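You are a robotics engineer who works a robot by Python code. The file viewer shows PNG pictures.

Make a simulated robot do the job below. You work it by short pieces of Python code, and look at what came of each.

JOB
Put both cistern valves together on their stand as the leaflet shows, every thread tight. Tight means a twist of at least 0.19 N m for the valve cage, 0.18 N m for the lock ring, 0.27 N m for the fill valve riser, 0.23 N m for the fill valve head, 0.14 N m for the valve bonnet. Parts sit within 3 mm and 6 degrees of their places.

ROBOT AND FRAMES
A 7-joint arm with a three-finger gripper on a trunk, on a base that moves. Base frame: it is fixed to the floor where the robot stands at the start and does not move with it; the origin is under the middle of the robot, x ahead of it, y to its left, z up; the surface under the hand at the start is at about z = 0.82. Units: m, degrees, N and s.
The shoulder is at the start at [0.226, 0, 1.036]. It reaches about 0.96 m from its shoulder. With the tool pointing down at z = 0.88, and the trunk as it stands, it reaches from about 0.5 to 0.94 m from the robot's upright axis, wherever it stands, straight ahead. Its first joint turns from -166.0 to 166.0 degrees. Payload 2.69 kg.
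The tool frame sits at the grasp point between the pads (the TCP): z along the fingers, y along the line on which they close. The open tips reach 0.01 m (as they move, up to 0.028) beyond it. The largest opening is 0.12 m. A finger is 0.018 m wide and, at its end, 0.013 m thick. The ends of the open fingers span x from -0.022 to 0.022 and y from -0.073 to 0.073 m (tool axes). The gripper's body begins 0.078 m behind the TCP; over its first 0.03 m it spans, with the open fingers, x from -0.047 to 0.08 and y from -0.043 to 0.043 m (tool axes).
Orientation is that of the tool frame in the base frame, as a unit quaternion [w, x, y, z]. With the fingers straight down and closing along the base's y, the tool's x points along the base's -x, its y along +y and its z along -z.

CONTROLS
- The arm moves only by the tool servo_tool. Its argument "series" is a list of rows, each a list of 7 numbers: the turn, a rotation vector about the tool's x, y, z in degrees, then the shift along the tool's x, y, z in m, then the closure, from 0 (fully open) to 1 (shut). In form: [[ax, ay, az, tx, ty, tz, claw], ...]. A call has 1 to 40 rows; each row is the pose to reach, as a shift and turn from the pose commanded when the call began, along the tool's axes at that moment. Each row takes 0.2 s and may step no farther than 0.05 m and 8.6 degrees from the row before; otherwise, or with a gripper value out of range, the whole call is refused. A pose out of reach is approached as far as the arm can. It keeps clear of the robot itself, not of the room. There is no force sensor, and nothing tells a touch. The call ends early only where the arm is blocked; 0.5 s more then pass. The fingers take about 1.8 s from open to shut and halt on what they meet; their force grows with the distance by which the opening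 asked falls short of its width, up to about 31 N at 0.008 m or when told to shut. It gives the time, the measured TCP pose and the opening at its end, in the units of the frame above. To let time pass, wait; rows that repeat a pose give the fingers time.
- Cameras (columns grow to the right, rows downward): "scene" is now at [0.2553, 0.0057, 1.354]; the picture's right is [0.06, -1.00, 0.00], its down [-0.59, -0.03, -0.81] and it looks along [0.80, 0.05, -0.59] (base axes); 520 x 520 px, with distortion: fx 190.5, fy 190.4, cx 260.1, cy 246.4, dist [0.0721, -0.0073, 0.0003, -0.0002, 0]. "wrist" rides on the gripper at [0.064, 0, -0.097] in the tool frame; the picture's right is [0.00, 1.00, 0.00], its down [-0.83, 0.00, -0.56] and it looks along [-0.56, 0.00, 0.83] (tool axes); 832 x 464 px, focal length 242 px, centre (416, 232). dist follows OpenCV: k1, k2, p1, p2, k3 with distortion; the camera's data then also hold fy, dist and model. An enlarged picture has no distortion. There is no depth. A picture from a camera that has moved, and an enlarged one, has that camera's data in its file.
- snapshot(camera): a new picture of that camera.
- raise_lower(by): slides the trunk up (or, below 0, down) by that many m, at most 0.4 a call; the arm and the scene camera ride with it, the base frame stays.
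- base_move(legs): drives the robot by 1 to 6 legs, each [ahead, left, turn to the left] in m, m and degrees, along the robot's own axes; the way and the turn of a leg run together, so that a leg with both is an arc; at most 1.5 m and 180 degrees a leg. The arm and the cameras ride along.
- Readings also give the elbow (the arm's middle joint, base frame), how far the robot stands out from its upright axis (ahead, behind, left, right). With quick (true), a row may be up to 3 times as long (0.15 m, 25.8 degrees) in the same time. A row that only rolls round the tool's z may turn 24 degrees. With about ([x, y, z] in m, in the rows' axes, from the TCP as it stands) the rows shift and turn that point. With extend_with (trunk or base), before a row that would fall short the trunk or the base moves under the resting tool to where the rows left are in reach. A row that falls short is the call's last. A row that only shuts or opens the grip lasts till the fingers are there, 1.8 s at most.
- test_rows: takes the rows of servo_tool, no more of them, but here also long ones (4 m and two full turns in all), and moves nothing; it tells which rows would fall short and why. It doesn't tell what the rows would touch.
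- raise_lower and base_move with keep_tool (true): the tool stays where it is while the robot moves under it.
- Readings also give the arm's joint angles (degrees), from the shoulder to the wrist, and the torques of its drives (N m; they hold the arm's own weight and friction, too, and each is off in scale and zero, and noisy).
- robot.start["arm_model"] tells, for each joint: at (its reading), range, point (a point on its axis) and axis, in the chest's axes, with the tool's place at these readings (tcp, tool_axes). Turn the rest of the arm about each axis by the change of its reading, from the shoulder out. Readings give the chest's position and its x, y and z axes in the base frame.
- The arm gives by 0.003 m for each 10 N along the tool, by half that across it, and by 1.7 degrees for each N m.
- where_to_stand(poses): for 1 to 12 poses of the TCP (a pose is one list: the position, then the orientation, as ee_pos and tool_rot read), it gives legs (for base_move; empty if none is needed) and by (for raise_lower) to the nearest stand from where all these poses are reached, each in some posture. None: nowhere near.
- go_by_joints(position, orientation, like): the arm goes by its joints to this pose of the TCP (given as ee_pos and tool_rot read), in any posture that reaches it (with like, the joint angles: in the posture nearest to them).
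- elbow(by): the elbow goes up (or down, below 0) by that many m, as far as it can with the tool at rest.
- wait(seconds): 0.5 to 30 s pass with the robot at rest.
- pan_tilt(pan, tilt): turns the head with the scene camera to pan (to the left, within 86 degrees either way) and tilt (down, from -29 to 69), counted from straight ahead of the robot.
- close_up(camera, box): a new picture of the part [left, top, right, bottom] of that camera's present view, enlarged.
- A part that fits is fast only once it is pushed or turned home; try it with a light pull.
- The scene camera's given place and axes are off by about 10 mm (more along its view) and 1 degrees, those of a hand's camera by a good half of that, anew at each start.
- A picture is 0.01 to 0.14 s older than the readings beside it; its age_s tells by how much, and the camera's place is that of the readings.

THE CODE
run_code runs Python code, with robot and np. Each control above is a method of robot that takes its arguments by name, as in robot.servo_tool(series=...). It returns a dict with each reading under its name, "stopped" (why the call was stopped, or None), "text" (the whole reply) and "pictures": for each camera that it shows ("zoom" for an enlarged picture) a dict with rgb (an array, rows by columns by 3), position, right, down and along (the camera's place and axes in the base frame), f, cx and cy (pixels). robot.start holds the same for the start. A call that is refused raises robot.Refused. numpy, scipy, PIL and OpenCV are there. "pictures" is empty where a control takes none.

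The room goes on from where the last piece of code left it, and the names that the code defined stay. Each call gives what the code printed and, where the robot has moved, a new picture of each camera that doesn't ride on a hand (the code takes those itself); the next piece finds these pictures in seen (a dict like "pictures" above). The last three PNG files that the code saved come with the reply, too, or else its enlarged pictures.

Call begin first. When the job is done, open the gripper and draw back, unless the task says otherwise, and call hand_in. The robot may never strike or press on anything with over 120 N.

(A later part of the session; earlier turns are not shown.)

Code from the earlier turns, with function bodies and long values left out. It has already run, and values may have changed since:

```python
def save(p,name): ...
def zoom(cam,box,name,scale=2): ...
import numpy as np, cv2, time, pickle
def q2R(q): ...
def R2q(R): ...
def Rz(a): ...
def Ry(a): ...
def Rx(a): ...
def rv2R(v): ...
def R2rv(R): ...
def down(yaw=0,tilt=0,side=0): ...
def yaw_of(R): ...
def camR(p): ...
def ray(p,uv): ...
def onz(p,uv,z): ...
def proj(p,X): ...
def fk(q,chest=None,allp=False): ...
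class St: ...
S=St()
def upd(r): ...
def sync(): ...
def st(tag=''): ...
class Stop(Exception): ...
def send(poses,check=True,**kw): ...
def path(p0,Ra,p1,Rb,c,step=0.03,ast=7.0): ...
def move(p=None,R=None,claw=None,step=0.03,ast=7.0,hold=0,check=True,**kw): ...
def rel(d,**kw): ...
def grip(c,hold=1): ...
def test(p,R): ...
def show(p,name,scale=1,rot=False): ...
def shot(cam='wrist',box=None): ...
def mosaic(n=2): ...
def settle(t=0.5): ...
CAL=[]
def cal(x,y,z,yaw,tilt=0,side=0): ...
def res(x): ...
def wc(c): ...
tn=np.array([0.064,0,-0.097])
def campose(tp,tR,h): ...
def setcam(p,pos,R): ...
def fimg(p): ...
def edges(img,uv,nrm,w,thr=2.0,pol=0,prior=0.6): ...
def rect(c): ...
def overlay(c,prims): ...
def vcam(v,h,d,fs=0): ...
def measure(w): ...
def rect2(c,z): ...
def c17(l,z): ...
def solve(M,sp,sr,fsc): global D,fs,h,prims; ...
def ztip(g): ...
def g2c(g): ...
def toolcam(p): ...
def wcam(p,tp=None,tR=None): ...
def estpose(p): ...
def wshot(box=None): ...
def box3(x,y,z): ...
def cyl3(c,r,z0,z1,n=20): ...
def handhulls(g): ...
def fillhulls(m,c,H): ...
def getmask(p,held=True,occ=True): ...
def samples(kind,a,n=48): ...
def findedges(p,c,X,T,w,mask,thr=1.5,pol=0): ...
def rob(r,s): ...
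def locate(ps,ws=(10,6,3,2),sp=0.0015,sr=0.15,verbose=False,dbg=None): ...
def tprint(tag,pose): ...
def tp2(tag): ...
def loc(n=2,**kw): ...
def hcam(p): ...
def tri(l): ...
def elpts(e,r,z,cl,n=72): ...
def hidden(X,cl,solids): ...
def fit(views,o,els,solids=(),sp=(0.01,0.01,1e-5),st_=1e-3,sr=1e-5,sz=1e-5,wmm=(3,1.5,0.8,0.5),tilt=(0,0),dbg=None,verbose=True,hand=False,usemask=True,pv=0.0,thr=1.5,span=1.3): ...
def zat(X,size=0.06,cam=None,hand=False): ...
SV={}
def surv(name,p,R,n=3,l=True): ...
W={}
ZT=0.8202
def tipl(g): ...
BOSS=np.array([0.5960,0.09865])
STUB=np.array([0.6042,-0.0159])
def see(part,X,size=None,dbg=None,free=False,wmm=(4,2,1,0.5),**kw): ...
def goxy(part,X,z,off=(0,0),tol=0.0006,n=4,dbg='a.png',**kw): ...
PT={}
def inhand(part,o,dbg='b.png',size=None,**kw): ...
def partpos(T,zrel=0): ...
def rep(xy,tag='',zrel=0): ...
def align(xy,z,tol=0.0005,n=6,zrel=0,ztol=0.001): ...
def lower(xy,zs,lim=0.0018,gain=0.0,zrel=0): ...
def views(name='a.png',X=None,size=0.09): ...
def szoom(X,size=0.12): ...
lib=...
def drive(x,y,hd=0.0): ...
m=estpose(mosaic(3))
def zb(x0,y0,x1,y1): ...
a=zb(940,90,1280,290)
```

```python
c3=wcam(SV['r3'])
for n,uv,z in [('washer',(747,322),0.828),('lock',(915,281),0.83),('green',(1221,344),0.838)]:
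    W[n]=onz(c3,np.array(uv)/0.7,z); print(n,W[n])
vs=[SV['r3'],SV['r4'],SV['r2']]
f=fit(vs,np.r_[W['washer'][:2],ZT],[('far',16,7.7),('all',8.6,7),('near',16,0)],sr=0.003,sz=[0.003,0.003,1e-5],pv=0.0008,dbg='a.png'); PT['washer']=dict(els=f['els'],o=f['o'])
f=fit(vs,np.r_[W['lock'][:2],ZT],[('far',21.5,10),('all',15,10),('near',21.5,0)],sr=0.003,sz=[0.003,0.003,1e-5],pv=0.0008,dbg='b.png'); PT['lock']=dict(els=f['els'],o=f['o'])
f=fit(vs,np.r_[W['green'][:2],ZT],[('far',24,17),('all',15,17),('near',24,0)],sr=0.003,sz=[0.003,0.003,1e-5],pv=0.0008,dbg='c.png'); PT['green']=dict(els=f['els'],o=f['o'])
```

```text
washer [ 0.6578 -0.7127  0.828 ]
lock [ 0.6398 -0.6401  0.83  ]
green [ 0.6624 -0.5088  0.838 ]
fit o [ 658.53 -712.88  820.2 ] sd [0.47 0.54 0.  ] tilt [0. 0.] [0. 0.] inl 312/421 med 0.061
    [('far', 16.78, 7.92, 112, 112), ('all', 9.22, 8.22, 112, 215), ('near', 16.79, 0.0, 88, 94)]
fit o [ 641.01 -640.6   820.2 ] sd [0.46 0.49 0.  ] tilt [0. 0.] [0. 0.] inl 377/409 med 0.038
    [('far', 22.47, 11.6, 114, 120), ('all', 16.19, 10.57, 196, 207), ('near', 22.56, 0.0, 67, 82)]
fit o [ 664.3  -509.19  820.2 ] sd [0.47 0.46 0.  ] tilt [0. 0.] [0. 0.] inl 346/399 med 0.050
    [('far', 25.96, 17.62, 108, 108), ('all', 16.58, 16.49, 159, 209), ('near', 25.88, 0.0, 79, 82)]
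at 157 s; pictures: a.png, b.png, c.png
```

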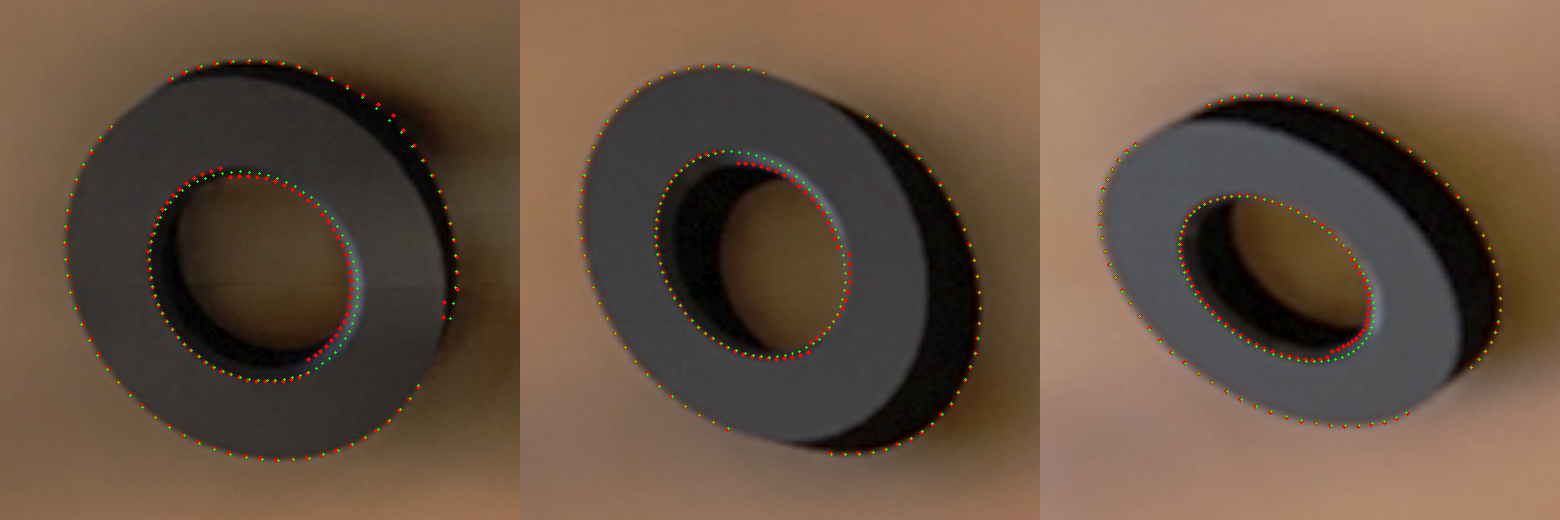

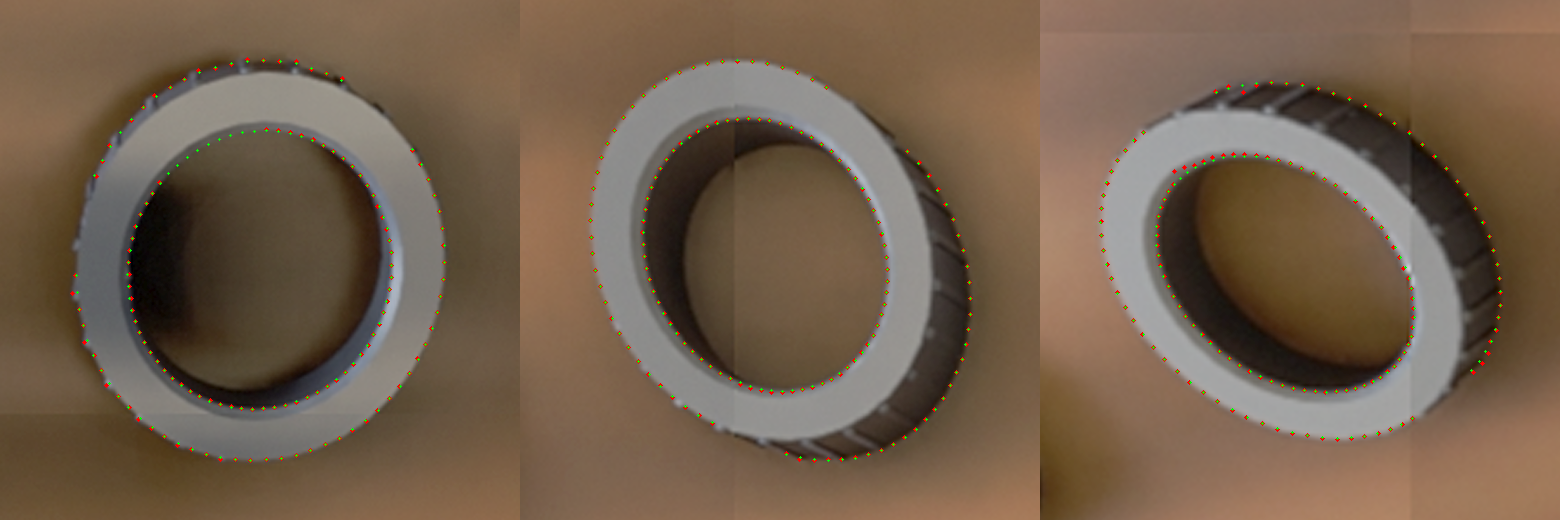

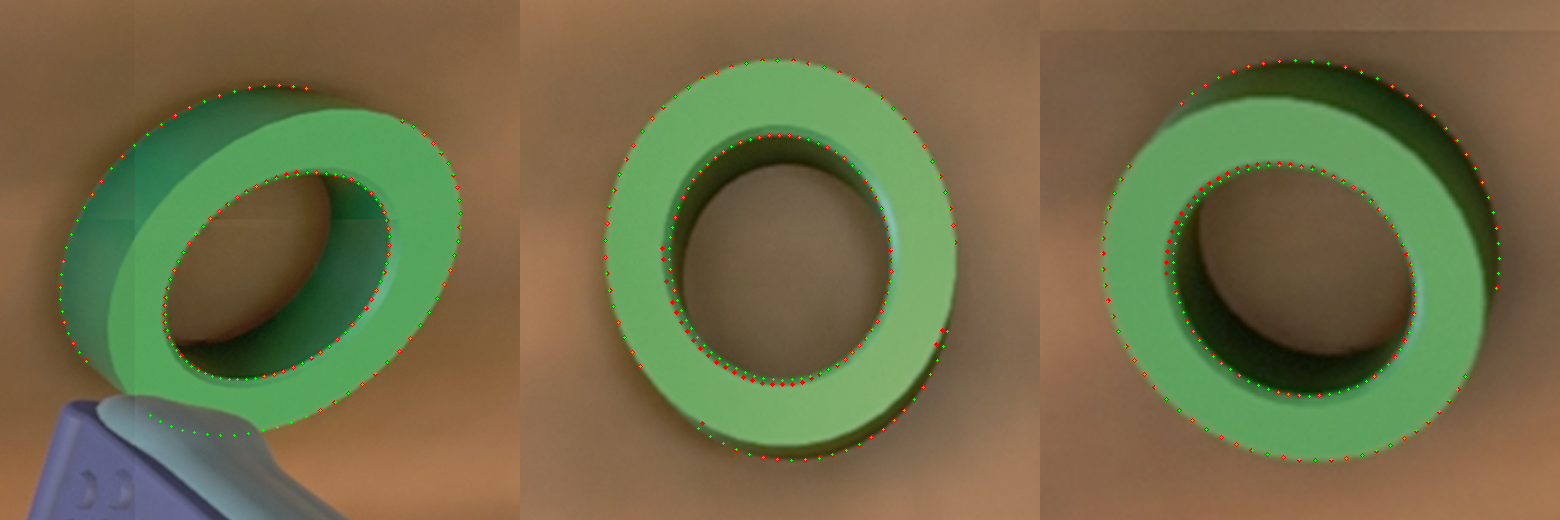

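```python
lib=r'''
def tipl(g): return ztip(g)+0.0005
def approach(part,yaw,w,ztips,clear=0.016,zsafe=None,hover=0.012,**kw):
    "go over the part and down round it; w: its width where it is held; ztips: height of the tips over its foot"
    X=part['o'].copy(); top=max(max(e[2:]) for e in part['els'])*1e-3; g=w+clear
    zh=X[2]+top+hover+tipl(g); zs=max(zh,S.cp[2]) if zsafe is None else zsafe
    move([X[0],X[1],zs],down(yaw),claw=g2c(g)); move([X[0],X[1],zh],step=0.02)
    X=goxy(part,X,zh,tol=0.0012,n=3,**kw); part['o']=X; part['zg']=X[2]+ztips+tipl(w); part['w']=w; part['zh']=zh
    print('q',S.q,'elbow',S.r['elbow'])
def grab(part,squeeze=0.010,lift=0.03,**kw):
    rel([0,0,part['zg']+0.0007-part['zh']],step=0.008)
    X=goxy(part,part['o'],part['zg'],tol=0.0008,n=3,**kw); part['o']=X; z0=S.pic['ep'][2]
    grip(g2c(max(0,part['w']-squeeze))); print('gap',S.gap)
    rel([0,0,lift],step=0.008); st()
    return inhand(part,[0,0,X[2]-z0])
'''
open('lib11.py','w').write(lib); exec(lib)
PT['washer']['els']=[('far',16.8,7.9),('all',8.55,7.0),('near',16.8,0)]
move([0.68,-0.62,1.02],down(0))
approach(PT['washer'],-20,0.0336,0.001,zsafe=0.96)
f=grab(PT['washer'])
```

```text
fit o [ 658.45 -713.7   820.2 ] sd [0.02 0.02 0.  ] tilt [0. 0.] [0. 0.] inl 119/128 med 0.044
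    [('far', 16.62, 7.9, 34, 41), ('all', 9.59, 7.0, 68, 68), ('near', 17.16, 0.0, 17, 19)]
  offset mm [ 0.9  -0.79  0.43]
q [ 85.6 102.8 -91.1  99.3 102.5 -87.   32.5] elbow [0.3028, -0.7551, 1.1157]
fit o [ 658.97 -713.12  820.2 ] sd [0.04 0.02 0.  ] tilt [0. 0.] [0. 0.] inl 92/102 med 0.042
    [('far', 16.59, 7.9, 30, 40), ('all', 9.63, 7.0, 48, 48), ('near', 17.26, 0.0, 14, 14)]
  offset mm [ 0.94 -0.41 -1.79]
fit o [ 658.42 -713.24  820.2 ] sd [0.03 0.02 0.  ] tilt [0. 0.] [0. 0.] inl 99/107 med 0.041
    [('far', 16.46, 7.9, 32, 38), ('all', 9.55, 7.0, 51, 51), ('near', 17.11, 0.0, 16, 18)]
  offset mm [-0.59  0.57  1.18]
fit o [ 659.   -713.77  820.2 ] sd [0.03 0.02 0.  ] tilt [0. 0.] [0. 0.] inl 95/104 med 0.042
    [('far', 16.51, 7.9, 30, 39), ('all', 9.58, 7.0, 50, 50), ('near', 17.2, 0.0, 15, 15)]
  offset mm [ 0.37 -0.38 -0.09]
gap 0.033
 t=166 p [ 0.6577 -0.7114  0.8801] yaw -19.9 err mm [-1.2  1.3  0.3] deg [0.02 0.11 0.08] gap 0.0330 q [ 85.7 104.  -90.2  98.7 103.8 -87.8  31.9] stop None
fit o [ -0.09  -0.03 -29.32] sd [0.09 0.03 0.14] tilt [ 0.02 -0.44] [0.33 0.26] inl 108/110 med 0.016
    [('far', 16.8, 7.9, 25, 25), ('all', 8.55, 7.0, 55, 57), ('near', 16.8, 0.0, 28, 28)]
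at 166 s; pictures: scene, a.png, b.png
```

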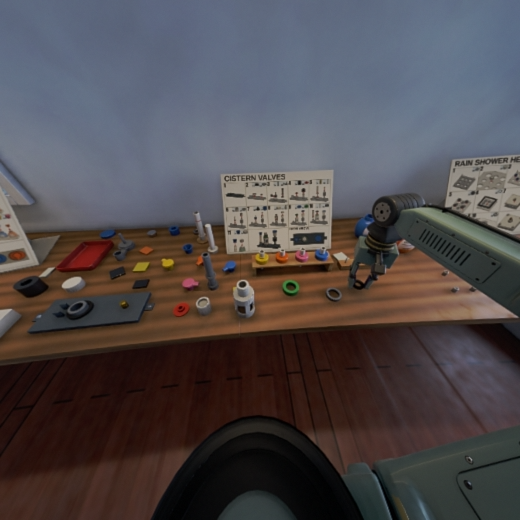

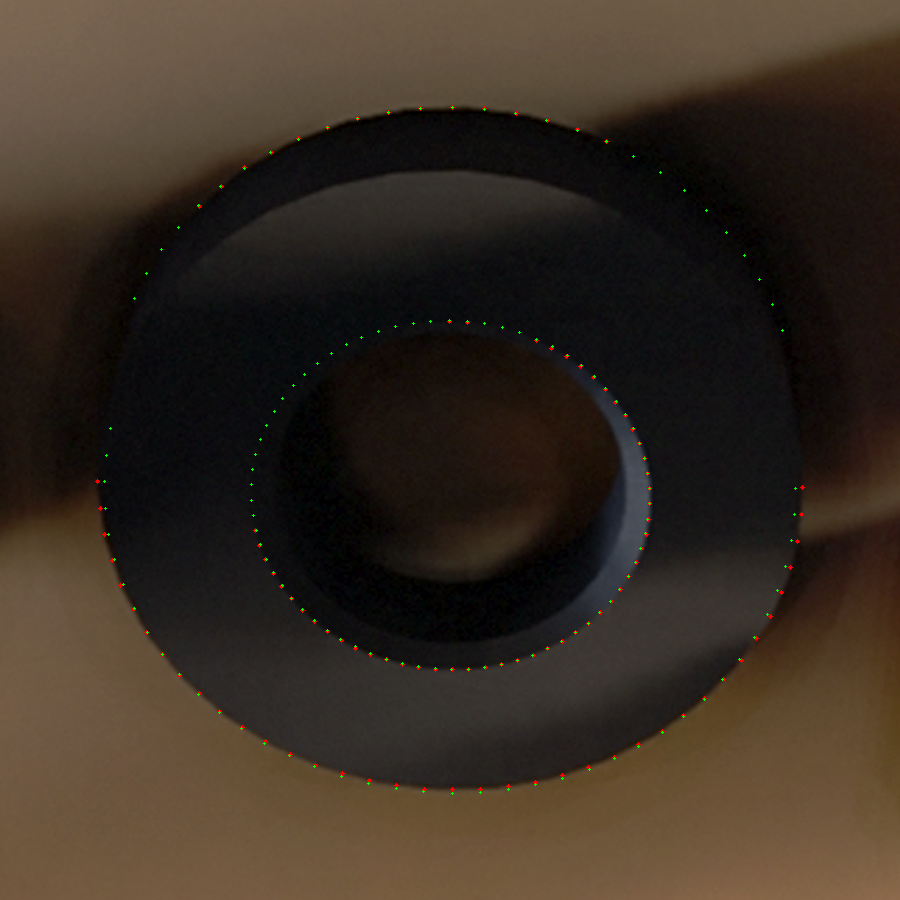

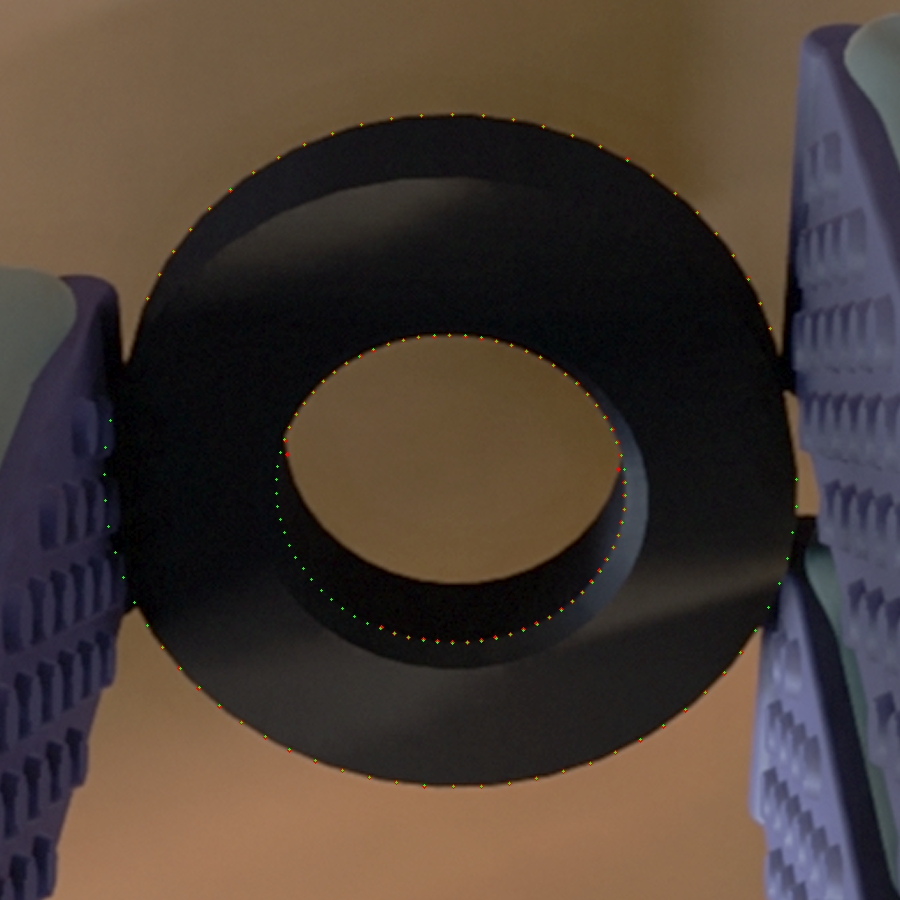

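```python
move([0.64,-0.68,1.0]); move([0.60,-0.50,1.06],down(0))
drive(0.01,-0.02,0)
move([STUB[0],STUB[1],1.04],down(4)); move([STUB[0],STUB[1],0.91]); st()
T=loc(ws=(24,14,8,4,2),sp=0.004,sr=0.4,verbose=True,dbg='b.png'); tprint('',T)
```

```text
base [0.0061, -0.0287, -0.0] stop None tcp [ 0.5898 -0.1132  1.0589] yaw 0.8 [0.637, 0.306, 0.306, 0.386]
 t=176 p [ 0.6062 -0.0156  0.9126] yaw 4.0 err mm [2.  0.3 2.6] deg [ 0.01 -0.23  0.01] gap 0.0330 q [ 63.7 105.6 -79.2 125.5 108.8 -89.3  59.3] stop None
locate {'n': 158, 'inl': 157, 'med': 0.11962568412725774, 'sd': array([0.08, 0.08, 0.09]), 'dx': array([ 0.45,  1.51, -0.97]), 'dr': array([ 0.15, -0.01, -0.01])}
 true-cmd mm [2.02 1.51 0.51] deg [ 0.22 -0.06  0.07] | read [2.  0.3 2.6] 157 158 [0.08 0.08 0.09]
at 176 s; pictures: scene
```

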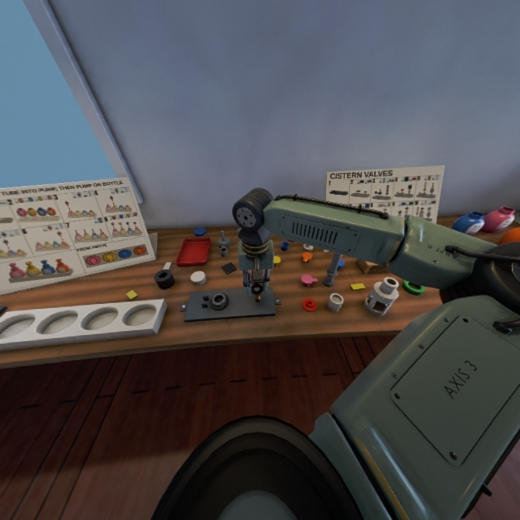

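```python
f=inhand(PT['washer'],S.ho)
align(STUB,0.860,tol=0.0006)
ok=lower(STUB,[0.855,0.851,0.846,0.840,0.836,0.8335]); views()
```

```text
fit o [ -0.15  -0.   -29.19] sd [0.09 0.04 0.15] tilt [-0.03 -0.4 ] [0.33 0.26] inl 87/91 med 0.014
    [('far', 16.8, 7.9, 25, 25), ('all', 8.55, 7.0, 36, 38), ('near', 16.8, 0.0, 26, 28)]
align part off mm [1.9  1.62] z 881.33 lean [-0.46 -0.21] | true-cmd [2.  1.5 0.5] tau [13.26  8.18 -2.92  0.03] gap 0.033 inl 157/158 [0.08 0.08 0.09]
align part off mm [ 0.1  -1.78] z 859.60 lean [-0.47 -0.15] | true-cmd [ 2.1 -0.2  0.1] tau [13.69  8.85 -3.53 -0.12] gap 0.033 inl 147/149 [0.08 0.06 0.08]
align part off mm [-1.   -0.78] z 859.74 lean [-0.48 -0.14] | true-cmd [ 1.1 -1.   0.3] tau [14.36  8.48 -3.04 -0.03] gap 0.033 inl 146/149 [0.08 0.06 0.08]
align part off mm [0.03 0.36] z 859.80 lean [-0.46 -0.16] | true-cmd [ 1.3 -0.5  0.3] tau [13.82  8.46 -3.25  0.09] gap 0.033 inl 148/150 [0.08 0.06 0.08]
to 855.0 part off mm [-1.5   1.18] z 855.18 lean [-0.44 -0.16] | true-cmd [-0.2  0.3  0.5] tau [13.    8.26 -2.84  0.06] gap 0.033 inl 144/150 [0.08 0.06 0.08]
to 851.0 part off mm [-0.73  0.68] z 854.28 lean [-0.53 -0.09] | true-cmd [ 0.6 -0.1  3.6] tau [12.23  6.46 -2.11  0.01] gap 0.033 inl 140/150 [0.08 0.06 0.07]
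  held up by 3.3 mm
at 179 s; pictures: scene, b.png, a.png
```

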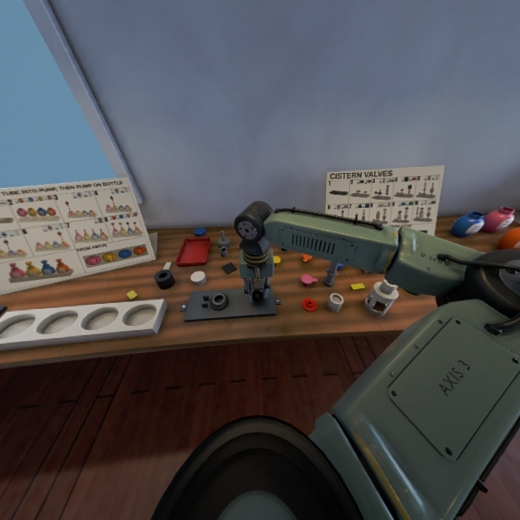

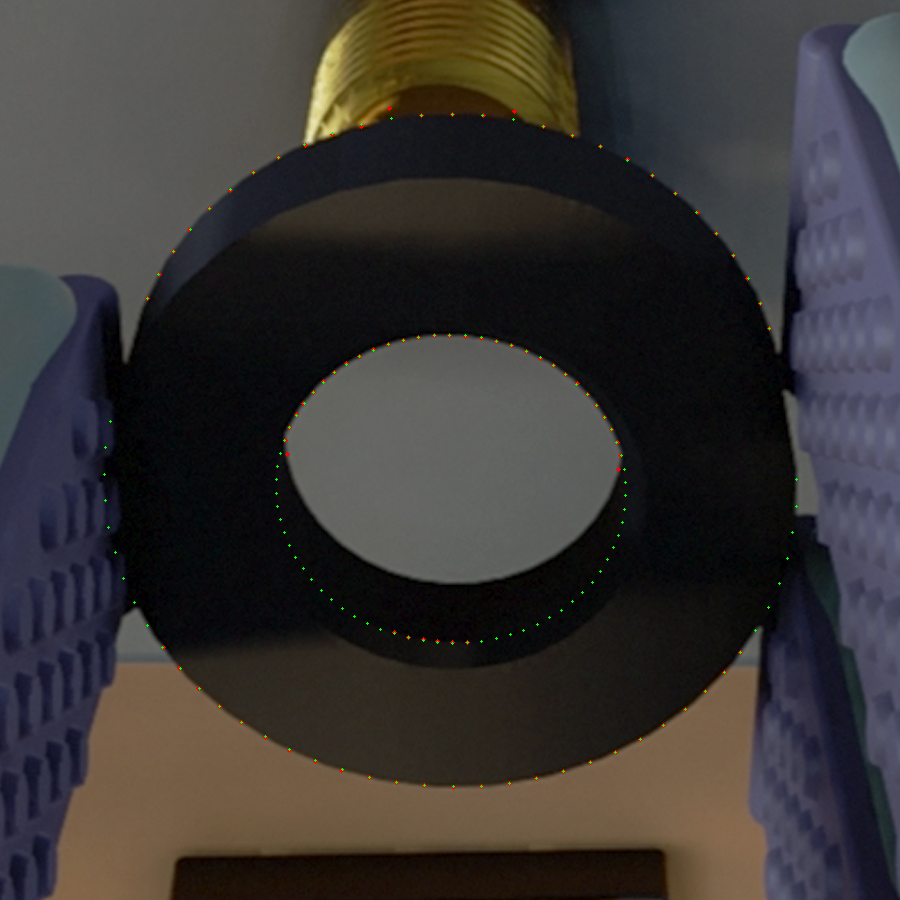

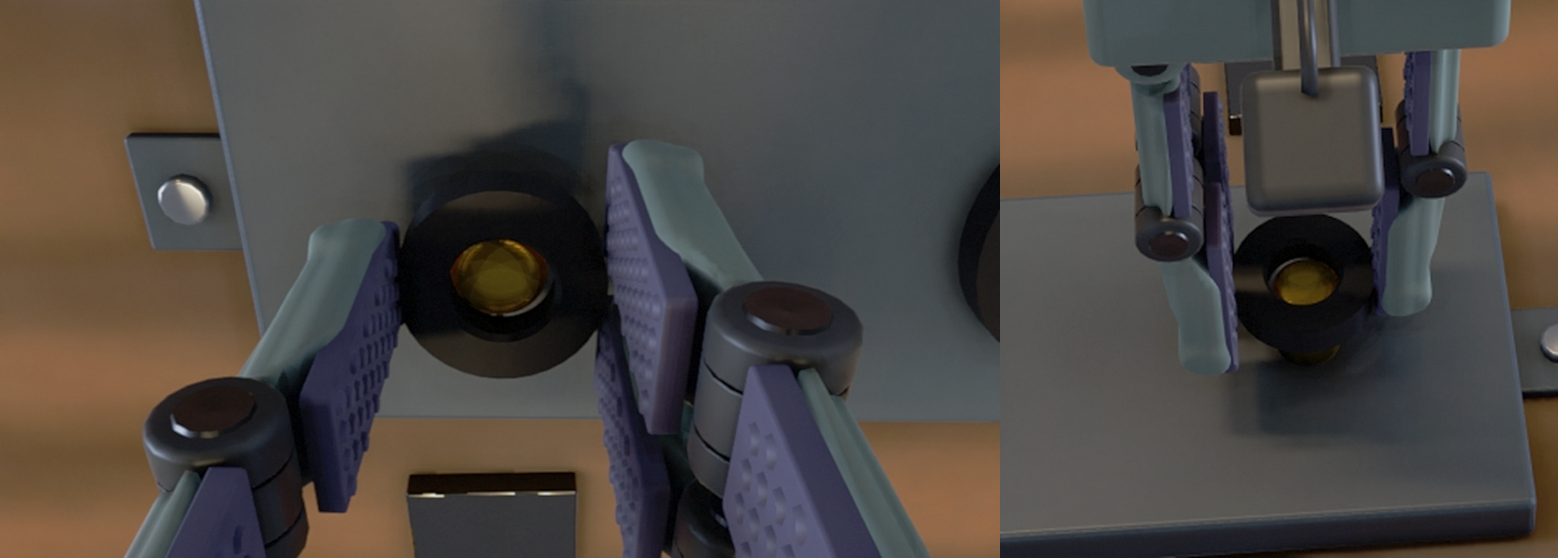

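```python
lib=r'''
def sink(xy,zend,dz=0.003,lim=0.0018,zrel=0,tries=4,tol=0.00045,n=40,fast=None,gain=0.8):
    "lower the held part to zend, steering it to the axis xy; when it is held up, ease off and steer"
    b,_=partpos(S.T,zrel); off=S.cp[2]-b[2]; z=b[2]; bad=0
    for i in range(n):
        d=xy-b[:2]; d=np.where(np.abs(d)>tol,d*gain,0); lag=b[2]-z
        if lag>lim:
            bad+=1
            if bad>tries: print('  held up at %.1f'%(b[2]*1e3)); return False
            z=b[2]-0.0003; d=xy-b[:2]
        elif z<=zend+1e-6: return True
        else: z=max(zend,z-(fast[1] if fast and z<fast[0] else dz))
        move([S.cp[0]+d[0],S.cp[1]+d[1],z+off],step=0.003); b=rep(xy,'to %.1f'%(z*1e3),zrel)
    return False
'''
open('lib12.py','w').write(lib); exec(lib)
rel([0.0007,-0.0007,0.003]); rep(STUB)
ok=sink(STUB,0.8338,dz=0.002,fast=(0.850,0.005)); views()
```

```text
part off mm [-0.7  -0.13] z 853.79 lean [-0.44 -0.19] | true-cmd [-0.1 -0.3  0.1] tau [14.07  8.22 -2.91  0.03] gap 0.033 inl 144/150 [0.08 0.06 0.08]
to 851.8 part off mm [ 0.35 -0.21] z 852.95 lean [-0.43 -0.14] | true-cmd [ 0.4 -0.4  1.3] tau [13.06  8.38 -2.48  0.05] gap 0.033 inl 139/150 [0.08 0.06 0.08]
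to 849.8 part off mm [0.4  0.41] z 850.56 lean [-0.38 -0.08] | true-cmd [0.5 0.3 0.9] tau [12.69  8.56 -3.69 -0.05] gap 0.033 inl 142/150 [0.08 0.06 0.08]
to 844.8 part off mm [ 0.43 -0.13] z 846.79 lean [-0.37 -0.2 ] | true-cmd [ 0.5 -0.3  2.1] tau [13.29  8.44 -4.34 -0.03] gap 0.033 inl 136/149 [0.08 0.06 0.07]
to 846.5 part off mm [ 0.39 -0.11] z 846.71 lean [-0.32 -0.2 ] | true-cmd [ 0.9 -0.4  0.3] tau [14.28  8.67 -2.35  0.02] gap 0.033 inl 138/149 [0.08 0.06 0.07]
to 841.5 part off mm [-0.32  0.72] z 840.53 lean [-0.43 -0.12] | true-cmd [ 0.2  0.5 -0.8] tau [13.61  8.77 -1.91  0.08] gap 0.033 inl 126/146 [0.07 0.05 0.07]
to 836.5 part off mm [-0.11  0.74] z 836.08 lean [-0.46 -0.12] | true-cmd [ 0.4  1.1 -0.3] tau [13.35  8.1  -2.17  0.04] gap 0.033 inl 120/142 [0.07 0.05 0.07]
to 833.8 part off mm [-0.12  0.66] z 834.49 lean [-0.44 -0.1 ] | true-cmd [0.4 1.6 0.8] tau [13.42  8.08 -2.05 -0.02] gap 0.033 inl 121/141 [0.07 0.05 0.07]
at 183 s; pictures: scene, a.png
```

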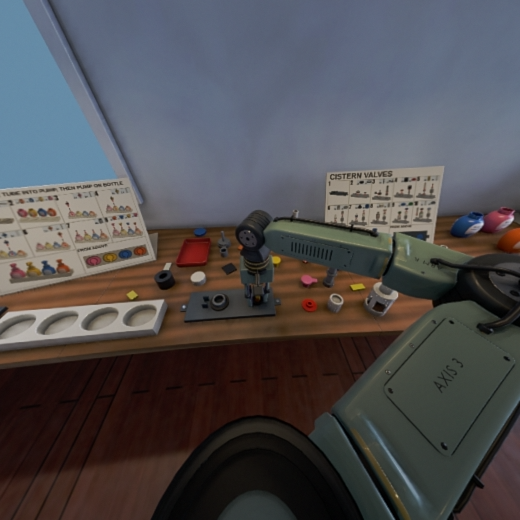

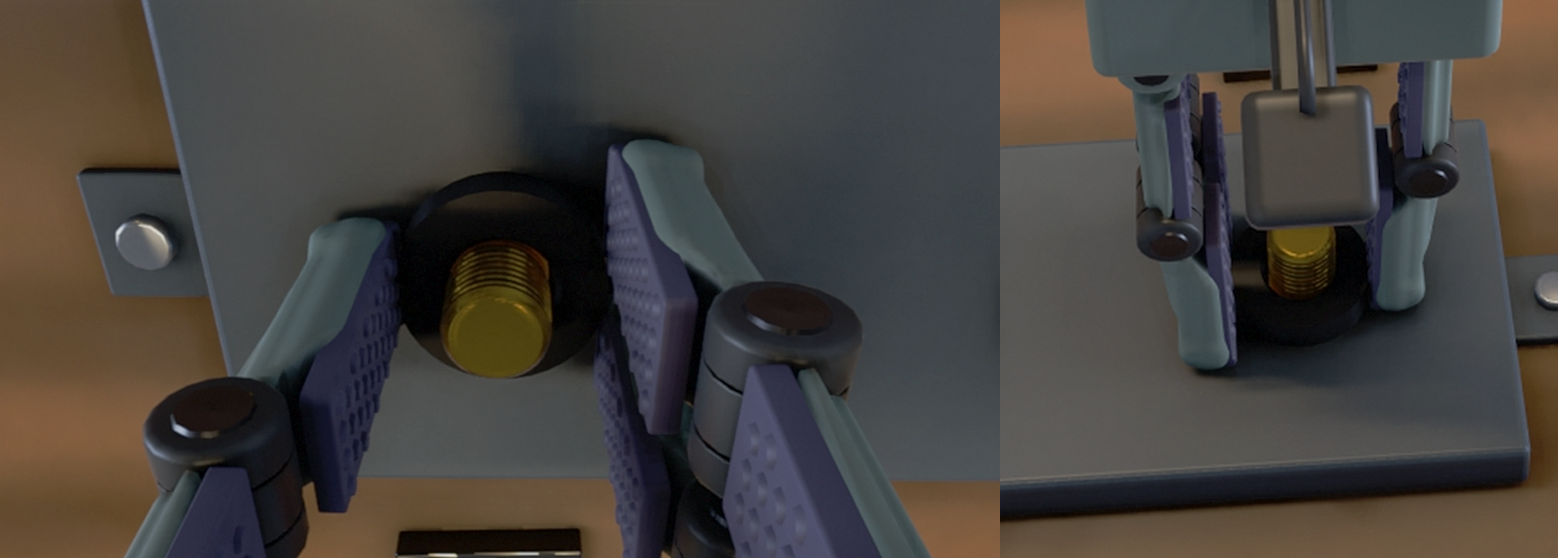

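```python
grip(g2c(0.046)); S.held=[]; rel([0,0,0.05],step=0.01); views('c.png',np.r_[STUB,0.84])
move([0.62,0.03,0.96],down(0),claw=g2c(0.09))
m=surv('s1',[0.86,0.13,0.945],down(8)); show(m,'a.png',0.6)
m=surv('s2',[0.86,0.10,0.95],down(70)); show(m,'b.png',0.6)
m=surv('s3',[0.86,0.16,0.95],down(-60))
```

```text
s1 {'n': 27, 'inl': 27, 'med': 0.06726351533608732, 'sd': array([0.4 , 0.28, 0.32]), 'dx': array([-0.45, -0.9 , -0.43]), 'dr': array([ 0.01, -0.05, -0.15])}
[ 14.6 104.7 -90.6  55.7 102.6 -98.   34.1] [0.578, -0.0805, 1.1275]
s2 {'n': 83, 'inl': 68, 'med': 0.23960224307752537, 'sd': array([0.2 , 0.17, 0.21]), 'dx': array([-0.1 ,  0.19, -0.33]), 'dr': array([ 0.  , -0.29, -0.28])}
[ 19.1 103.7 -87.5  59.4 100.5 -98.9 -28.3] [0.5731, -0.109, 1.1233]
s3 {'n': 119, 'inl': 93, 'med': 0.27802306265876364, 'sd': array([0.11, 0.13, 0.25]), 'dx': array([ 1.45, -1.56, -1.99]), 'dr': array([-0.02,  0.35, -0.22])}
[ 10.4 106.9 -95.   52.5 106.5 -96.5 102.7] [0.5757, -0.0582, 1.136]
at 195 s; pictures: scene, c.png, a.png, b.png
```

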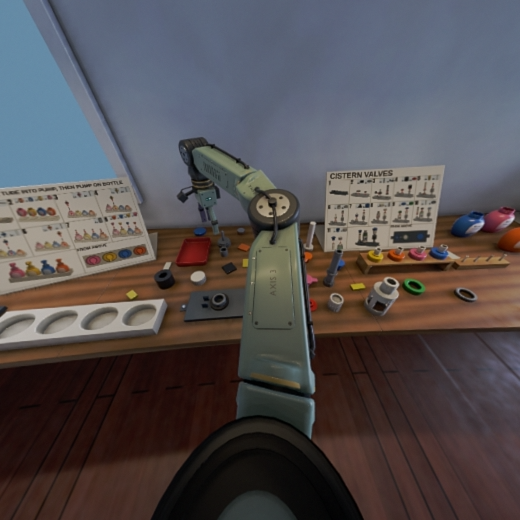

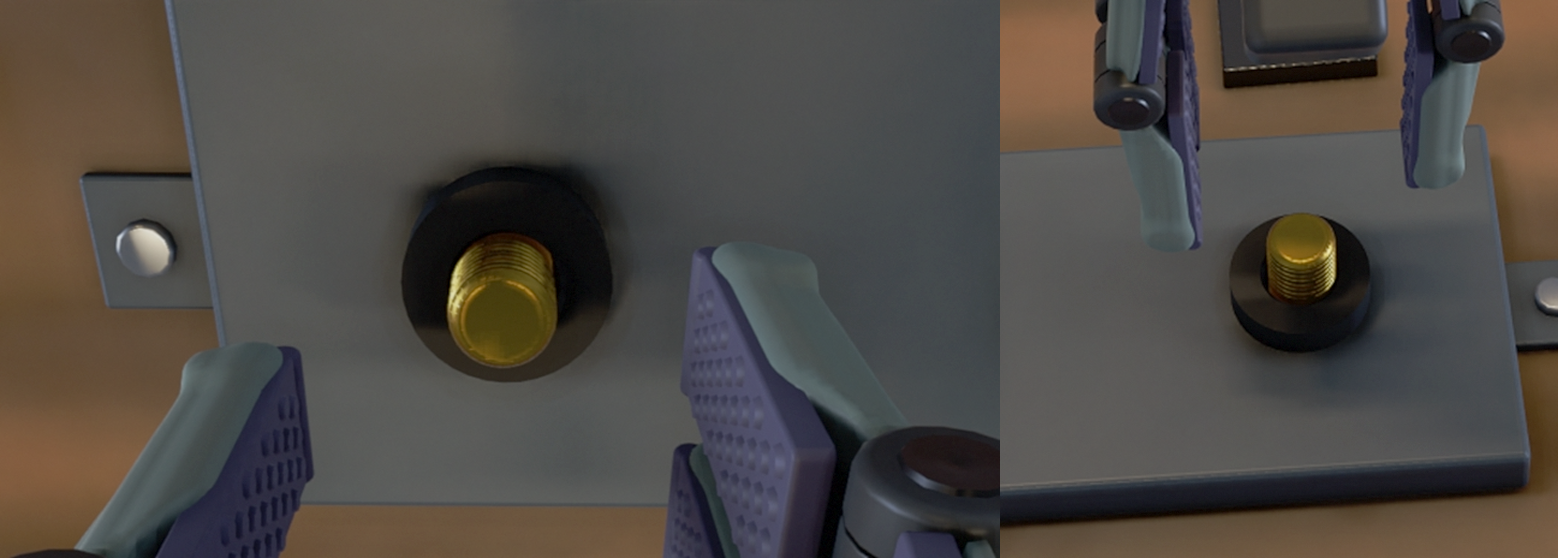

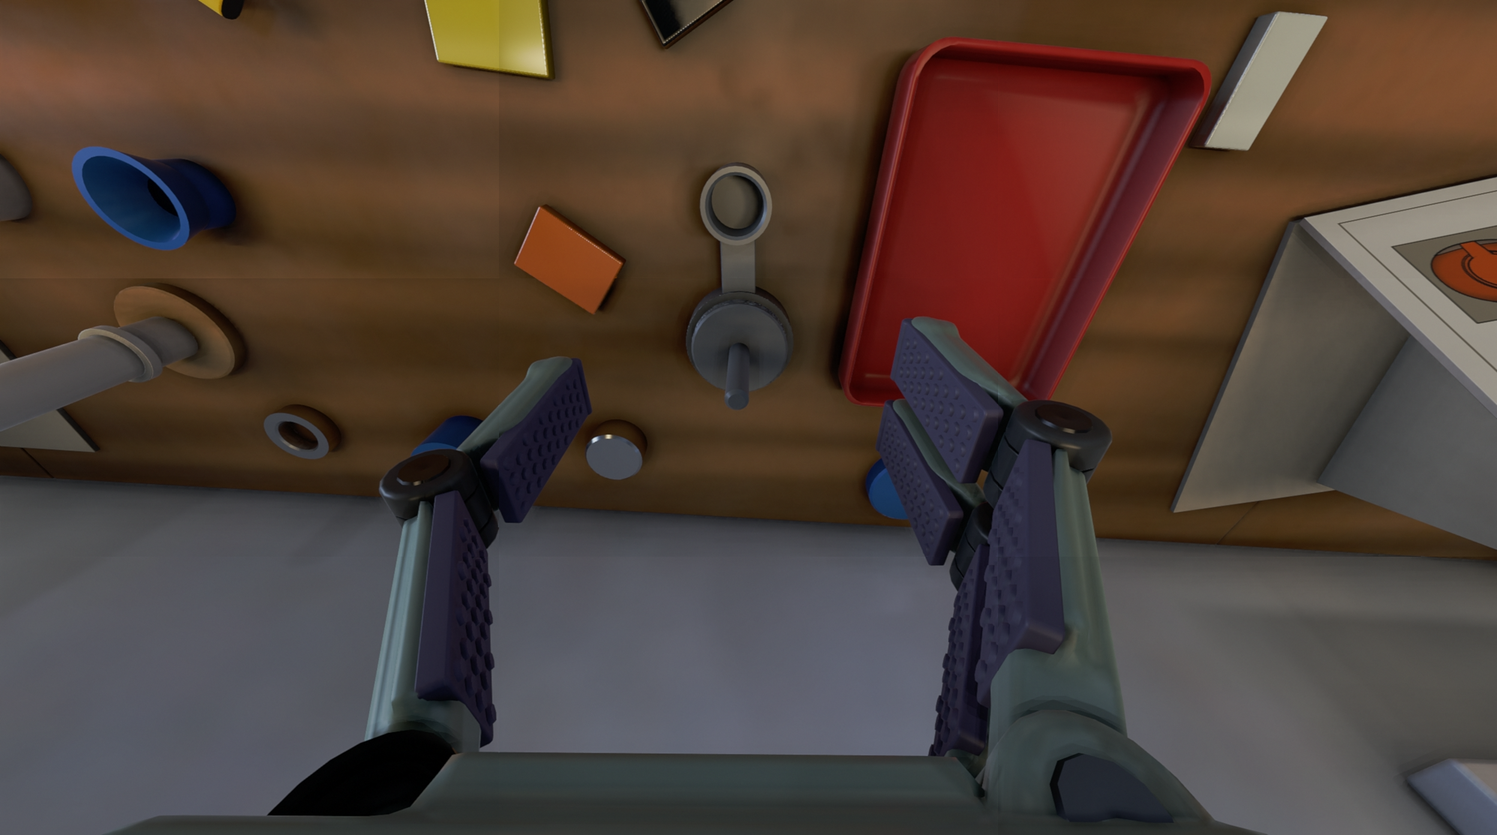

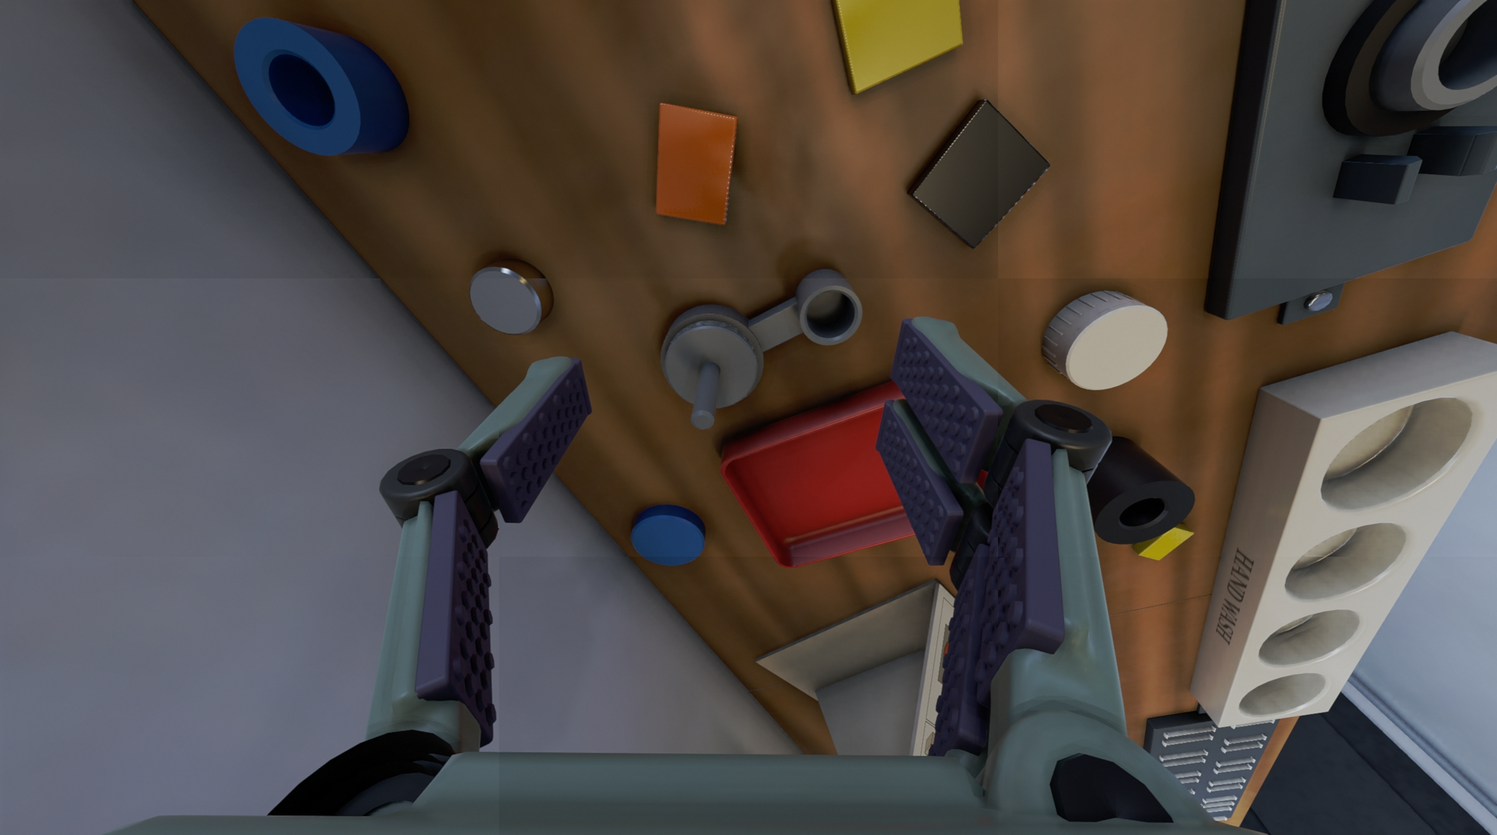

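```python
for k in('s1','s2','s3'): estpose(SV[k])
vs=[SV['s1'],SV['s2'],SV['s3'],SV['b2'],CAL[3],CAL[15]]
f=fit(vs,[0.8905,0.1312,ZT],[('near',26,0),('far',23,22),('cyl',4.6,28,62),('far',4.2,67)],[(4.6,22,68),(23,0,22)],sr=[0.003,0.003,0.001,0.001],sz=[1e-5,0.003,1e-5,0.003],pv=0.0006,dbg='a.png'); fs_=f
f=fit(vs,[0.8245,0.1218,ZT],[('far',14.5,26),('all',11.3,25),('near',14.5,0)],sr=0.003,sz=[0.003,0.003,1e-5],pv=0.0006,dbg='b.png'); fk_=f
def ortho(p,c,z,size,res=0.0001,ang=0):
    n=int(size/res); g=(np.arange(n)-n/2+0.5)*res; U,V=np.meshgrid(g,g); X=np.stack([-V.ravel(),-U.ravel(),0*U.ravel()],1)@Rz(ang).T+[c[0],c[1],z]
    uv=proj(wcam(p),X).reshape(n,n,2).astype(np.float32); im=cv2.remap(p['rgb'],uv[...,0],uv[...,1],cv2.INTER_CUBIC); return (255*(im/255.)**0.6).astype(np.uint8)
lug=BOSS+0.04*np.array([-np.sin(np.radians(4.12)),np.cos(np.radians(4.12))])
show(np.hstack([ortho(CAL[15],lug,0.856,0.05,ang=4.12),ortho(CAL[3],lug,0.856,0.05,ang=4.12),ortho(SV['s1'],(fs_['o']+fk_['o'])/2,0.832,0.05,ang=8.2)]),'c.png')
```

```text
fit o [888.97 131.34 820.2 ] sd [0.29 0.25 0.  ] tilt [0. 0.] [0. 0.] inl 543/638 med 0.049
    [('near', 27.41, 0.0, 132, 142), ('far', 23.88, 21.01, 128, 162), ('cyl', 4.95, 28.0, 123, 153), ('far', 4.97, 68.35, 160, 181)]
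fit o [823.89 121.45 820.2 ] sd [0.26 0.25 0.  ] tilt [0. 0.] [0. 0.] inl 719/744 med 0.027
    [('far', 14.52, 27.56, 212, 213), ('all', 11.22, 26.37, 364, 383), ('near', 14.45, 0.0, 143, 148)]
at 195 s; pictures: a.png, b.png, c.png
```

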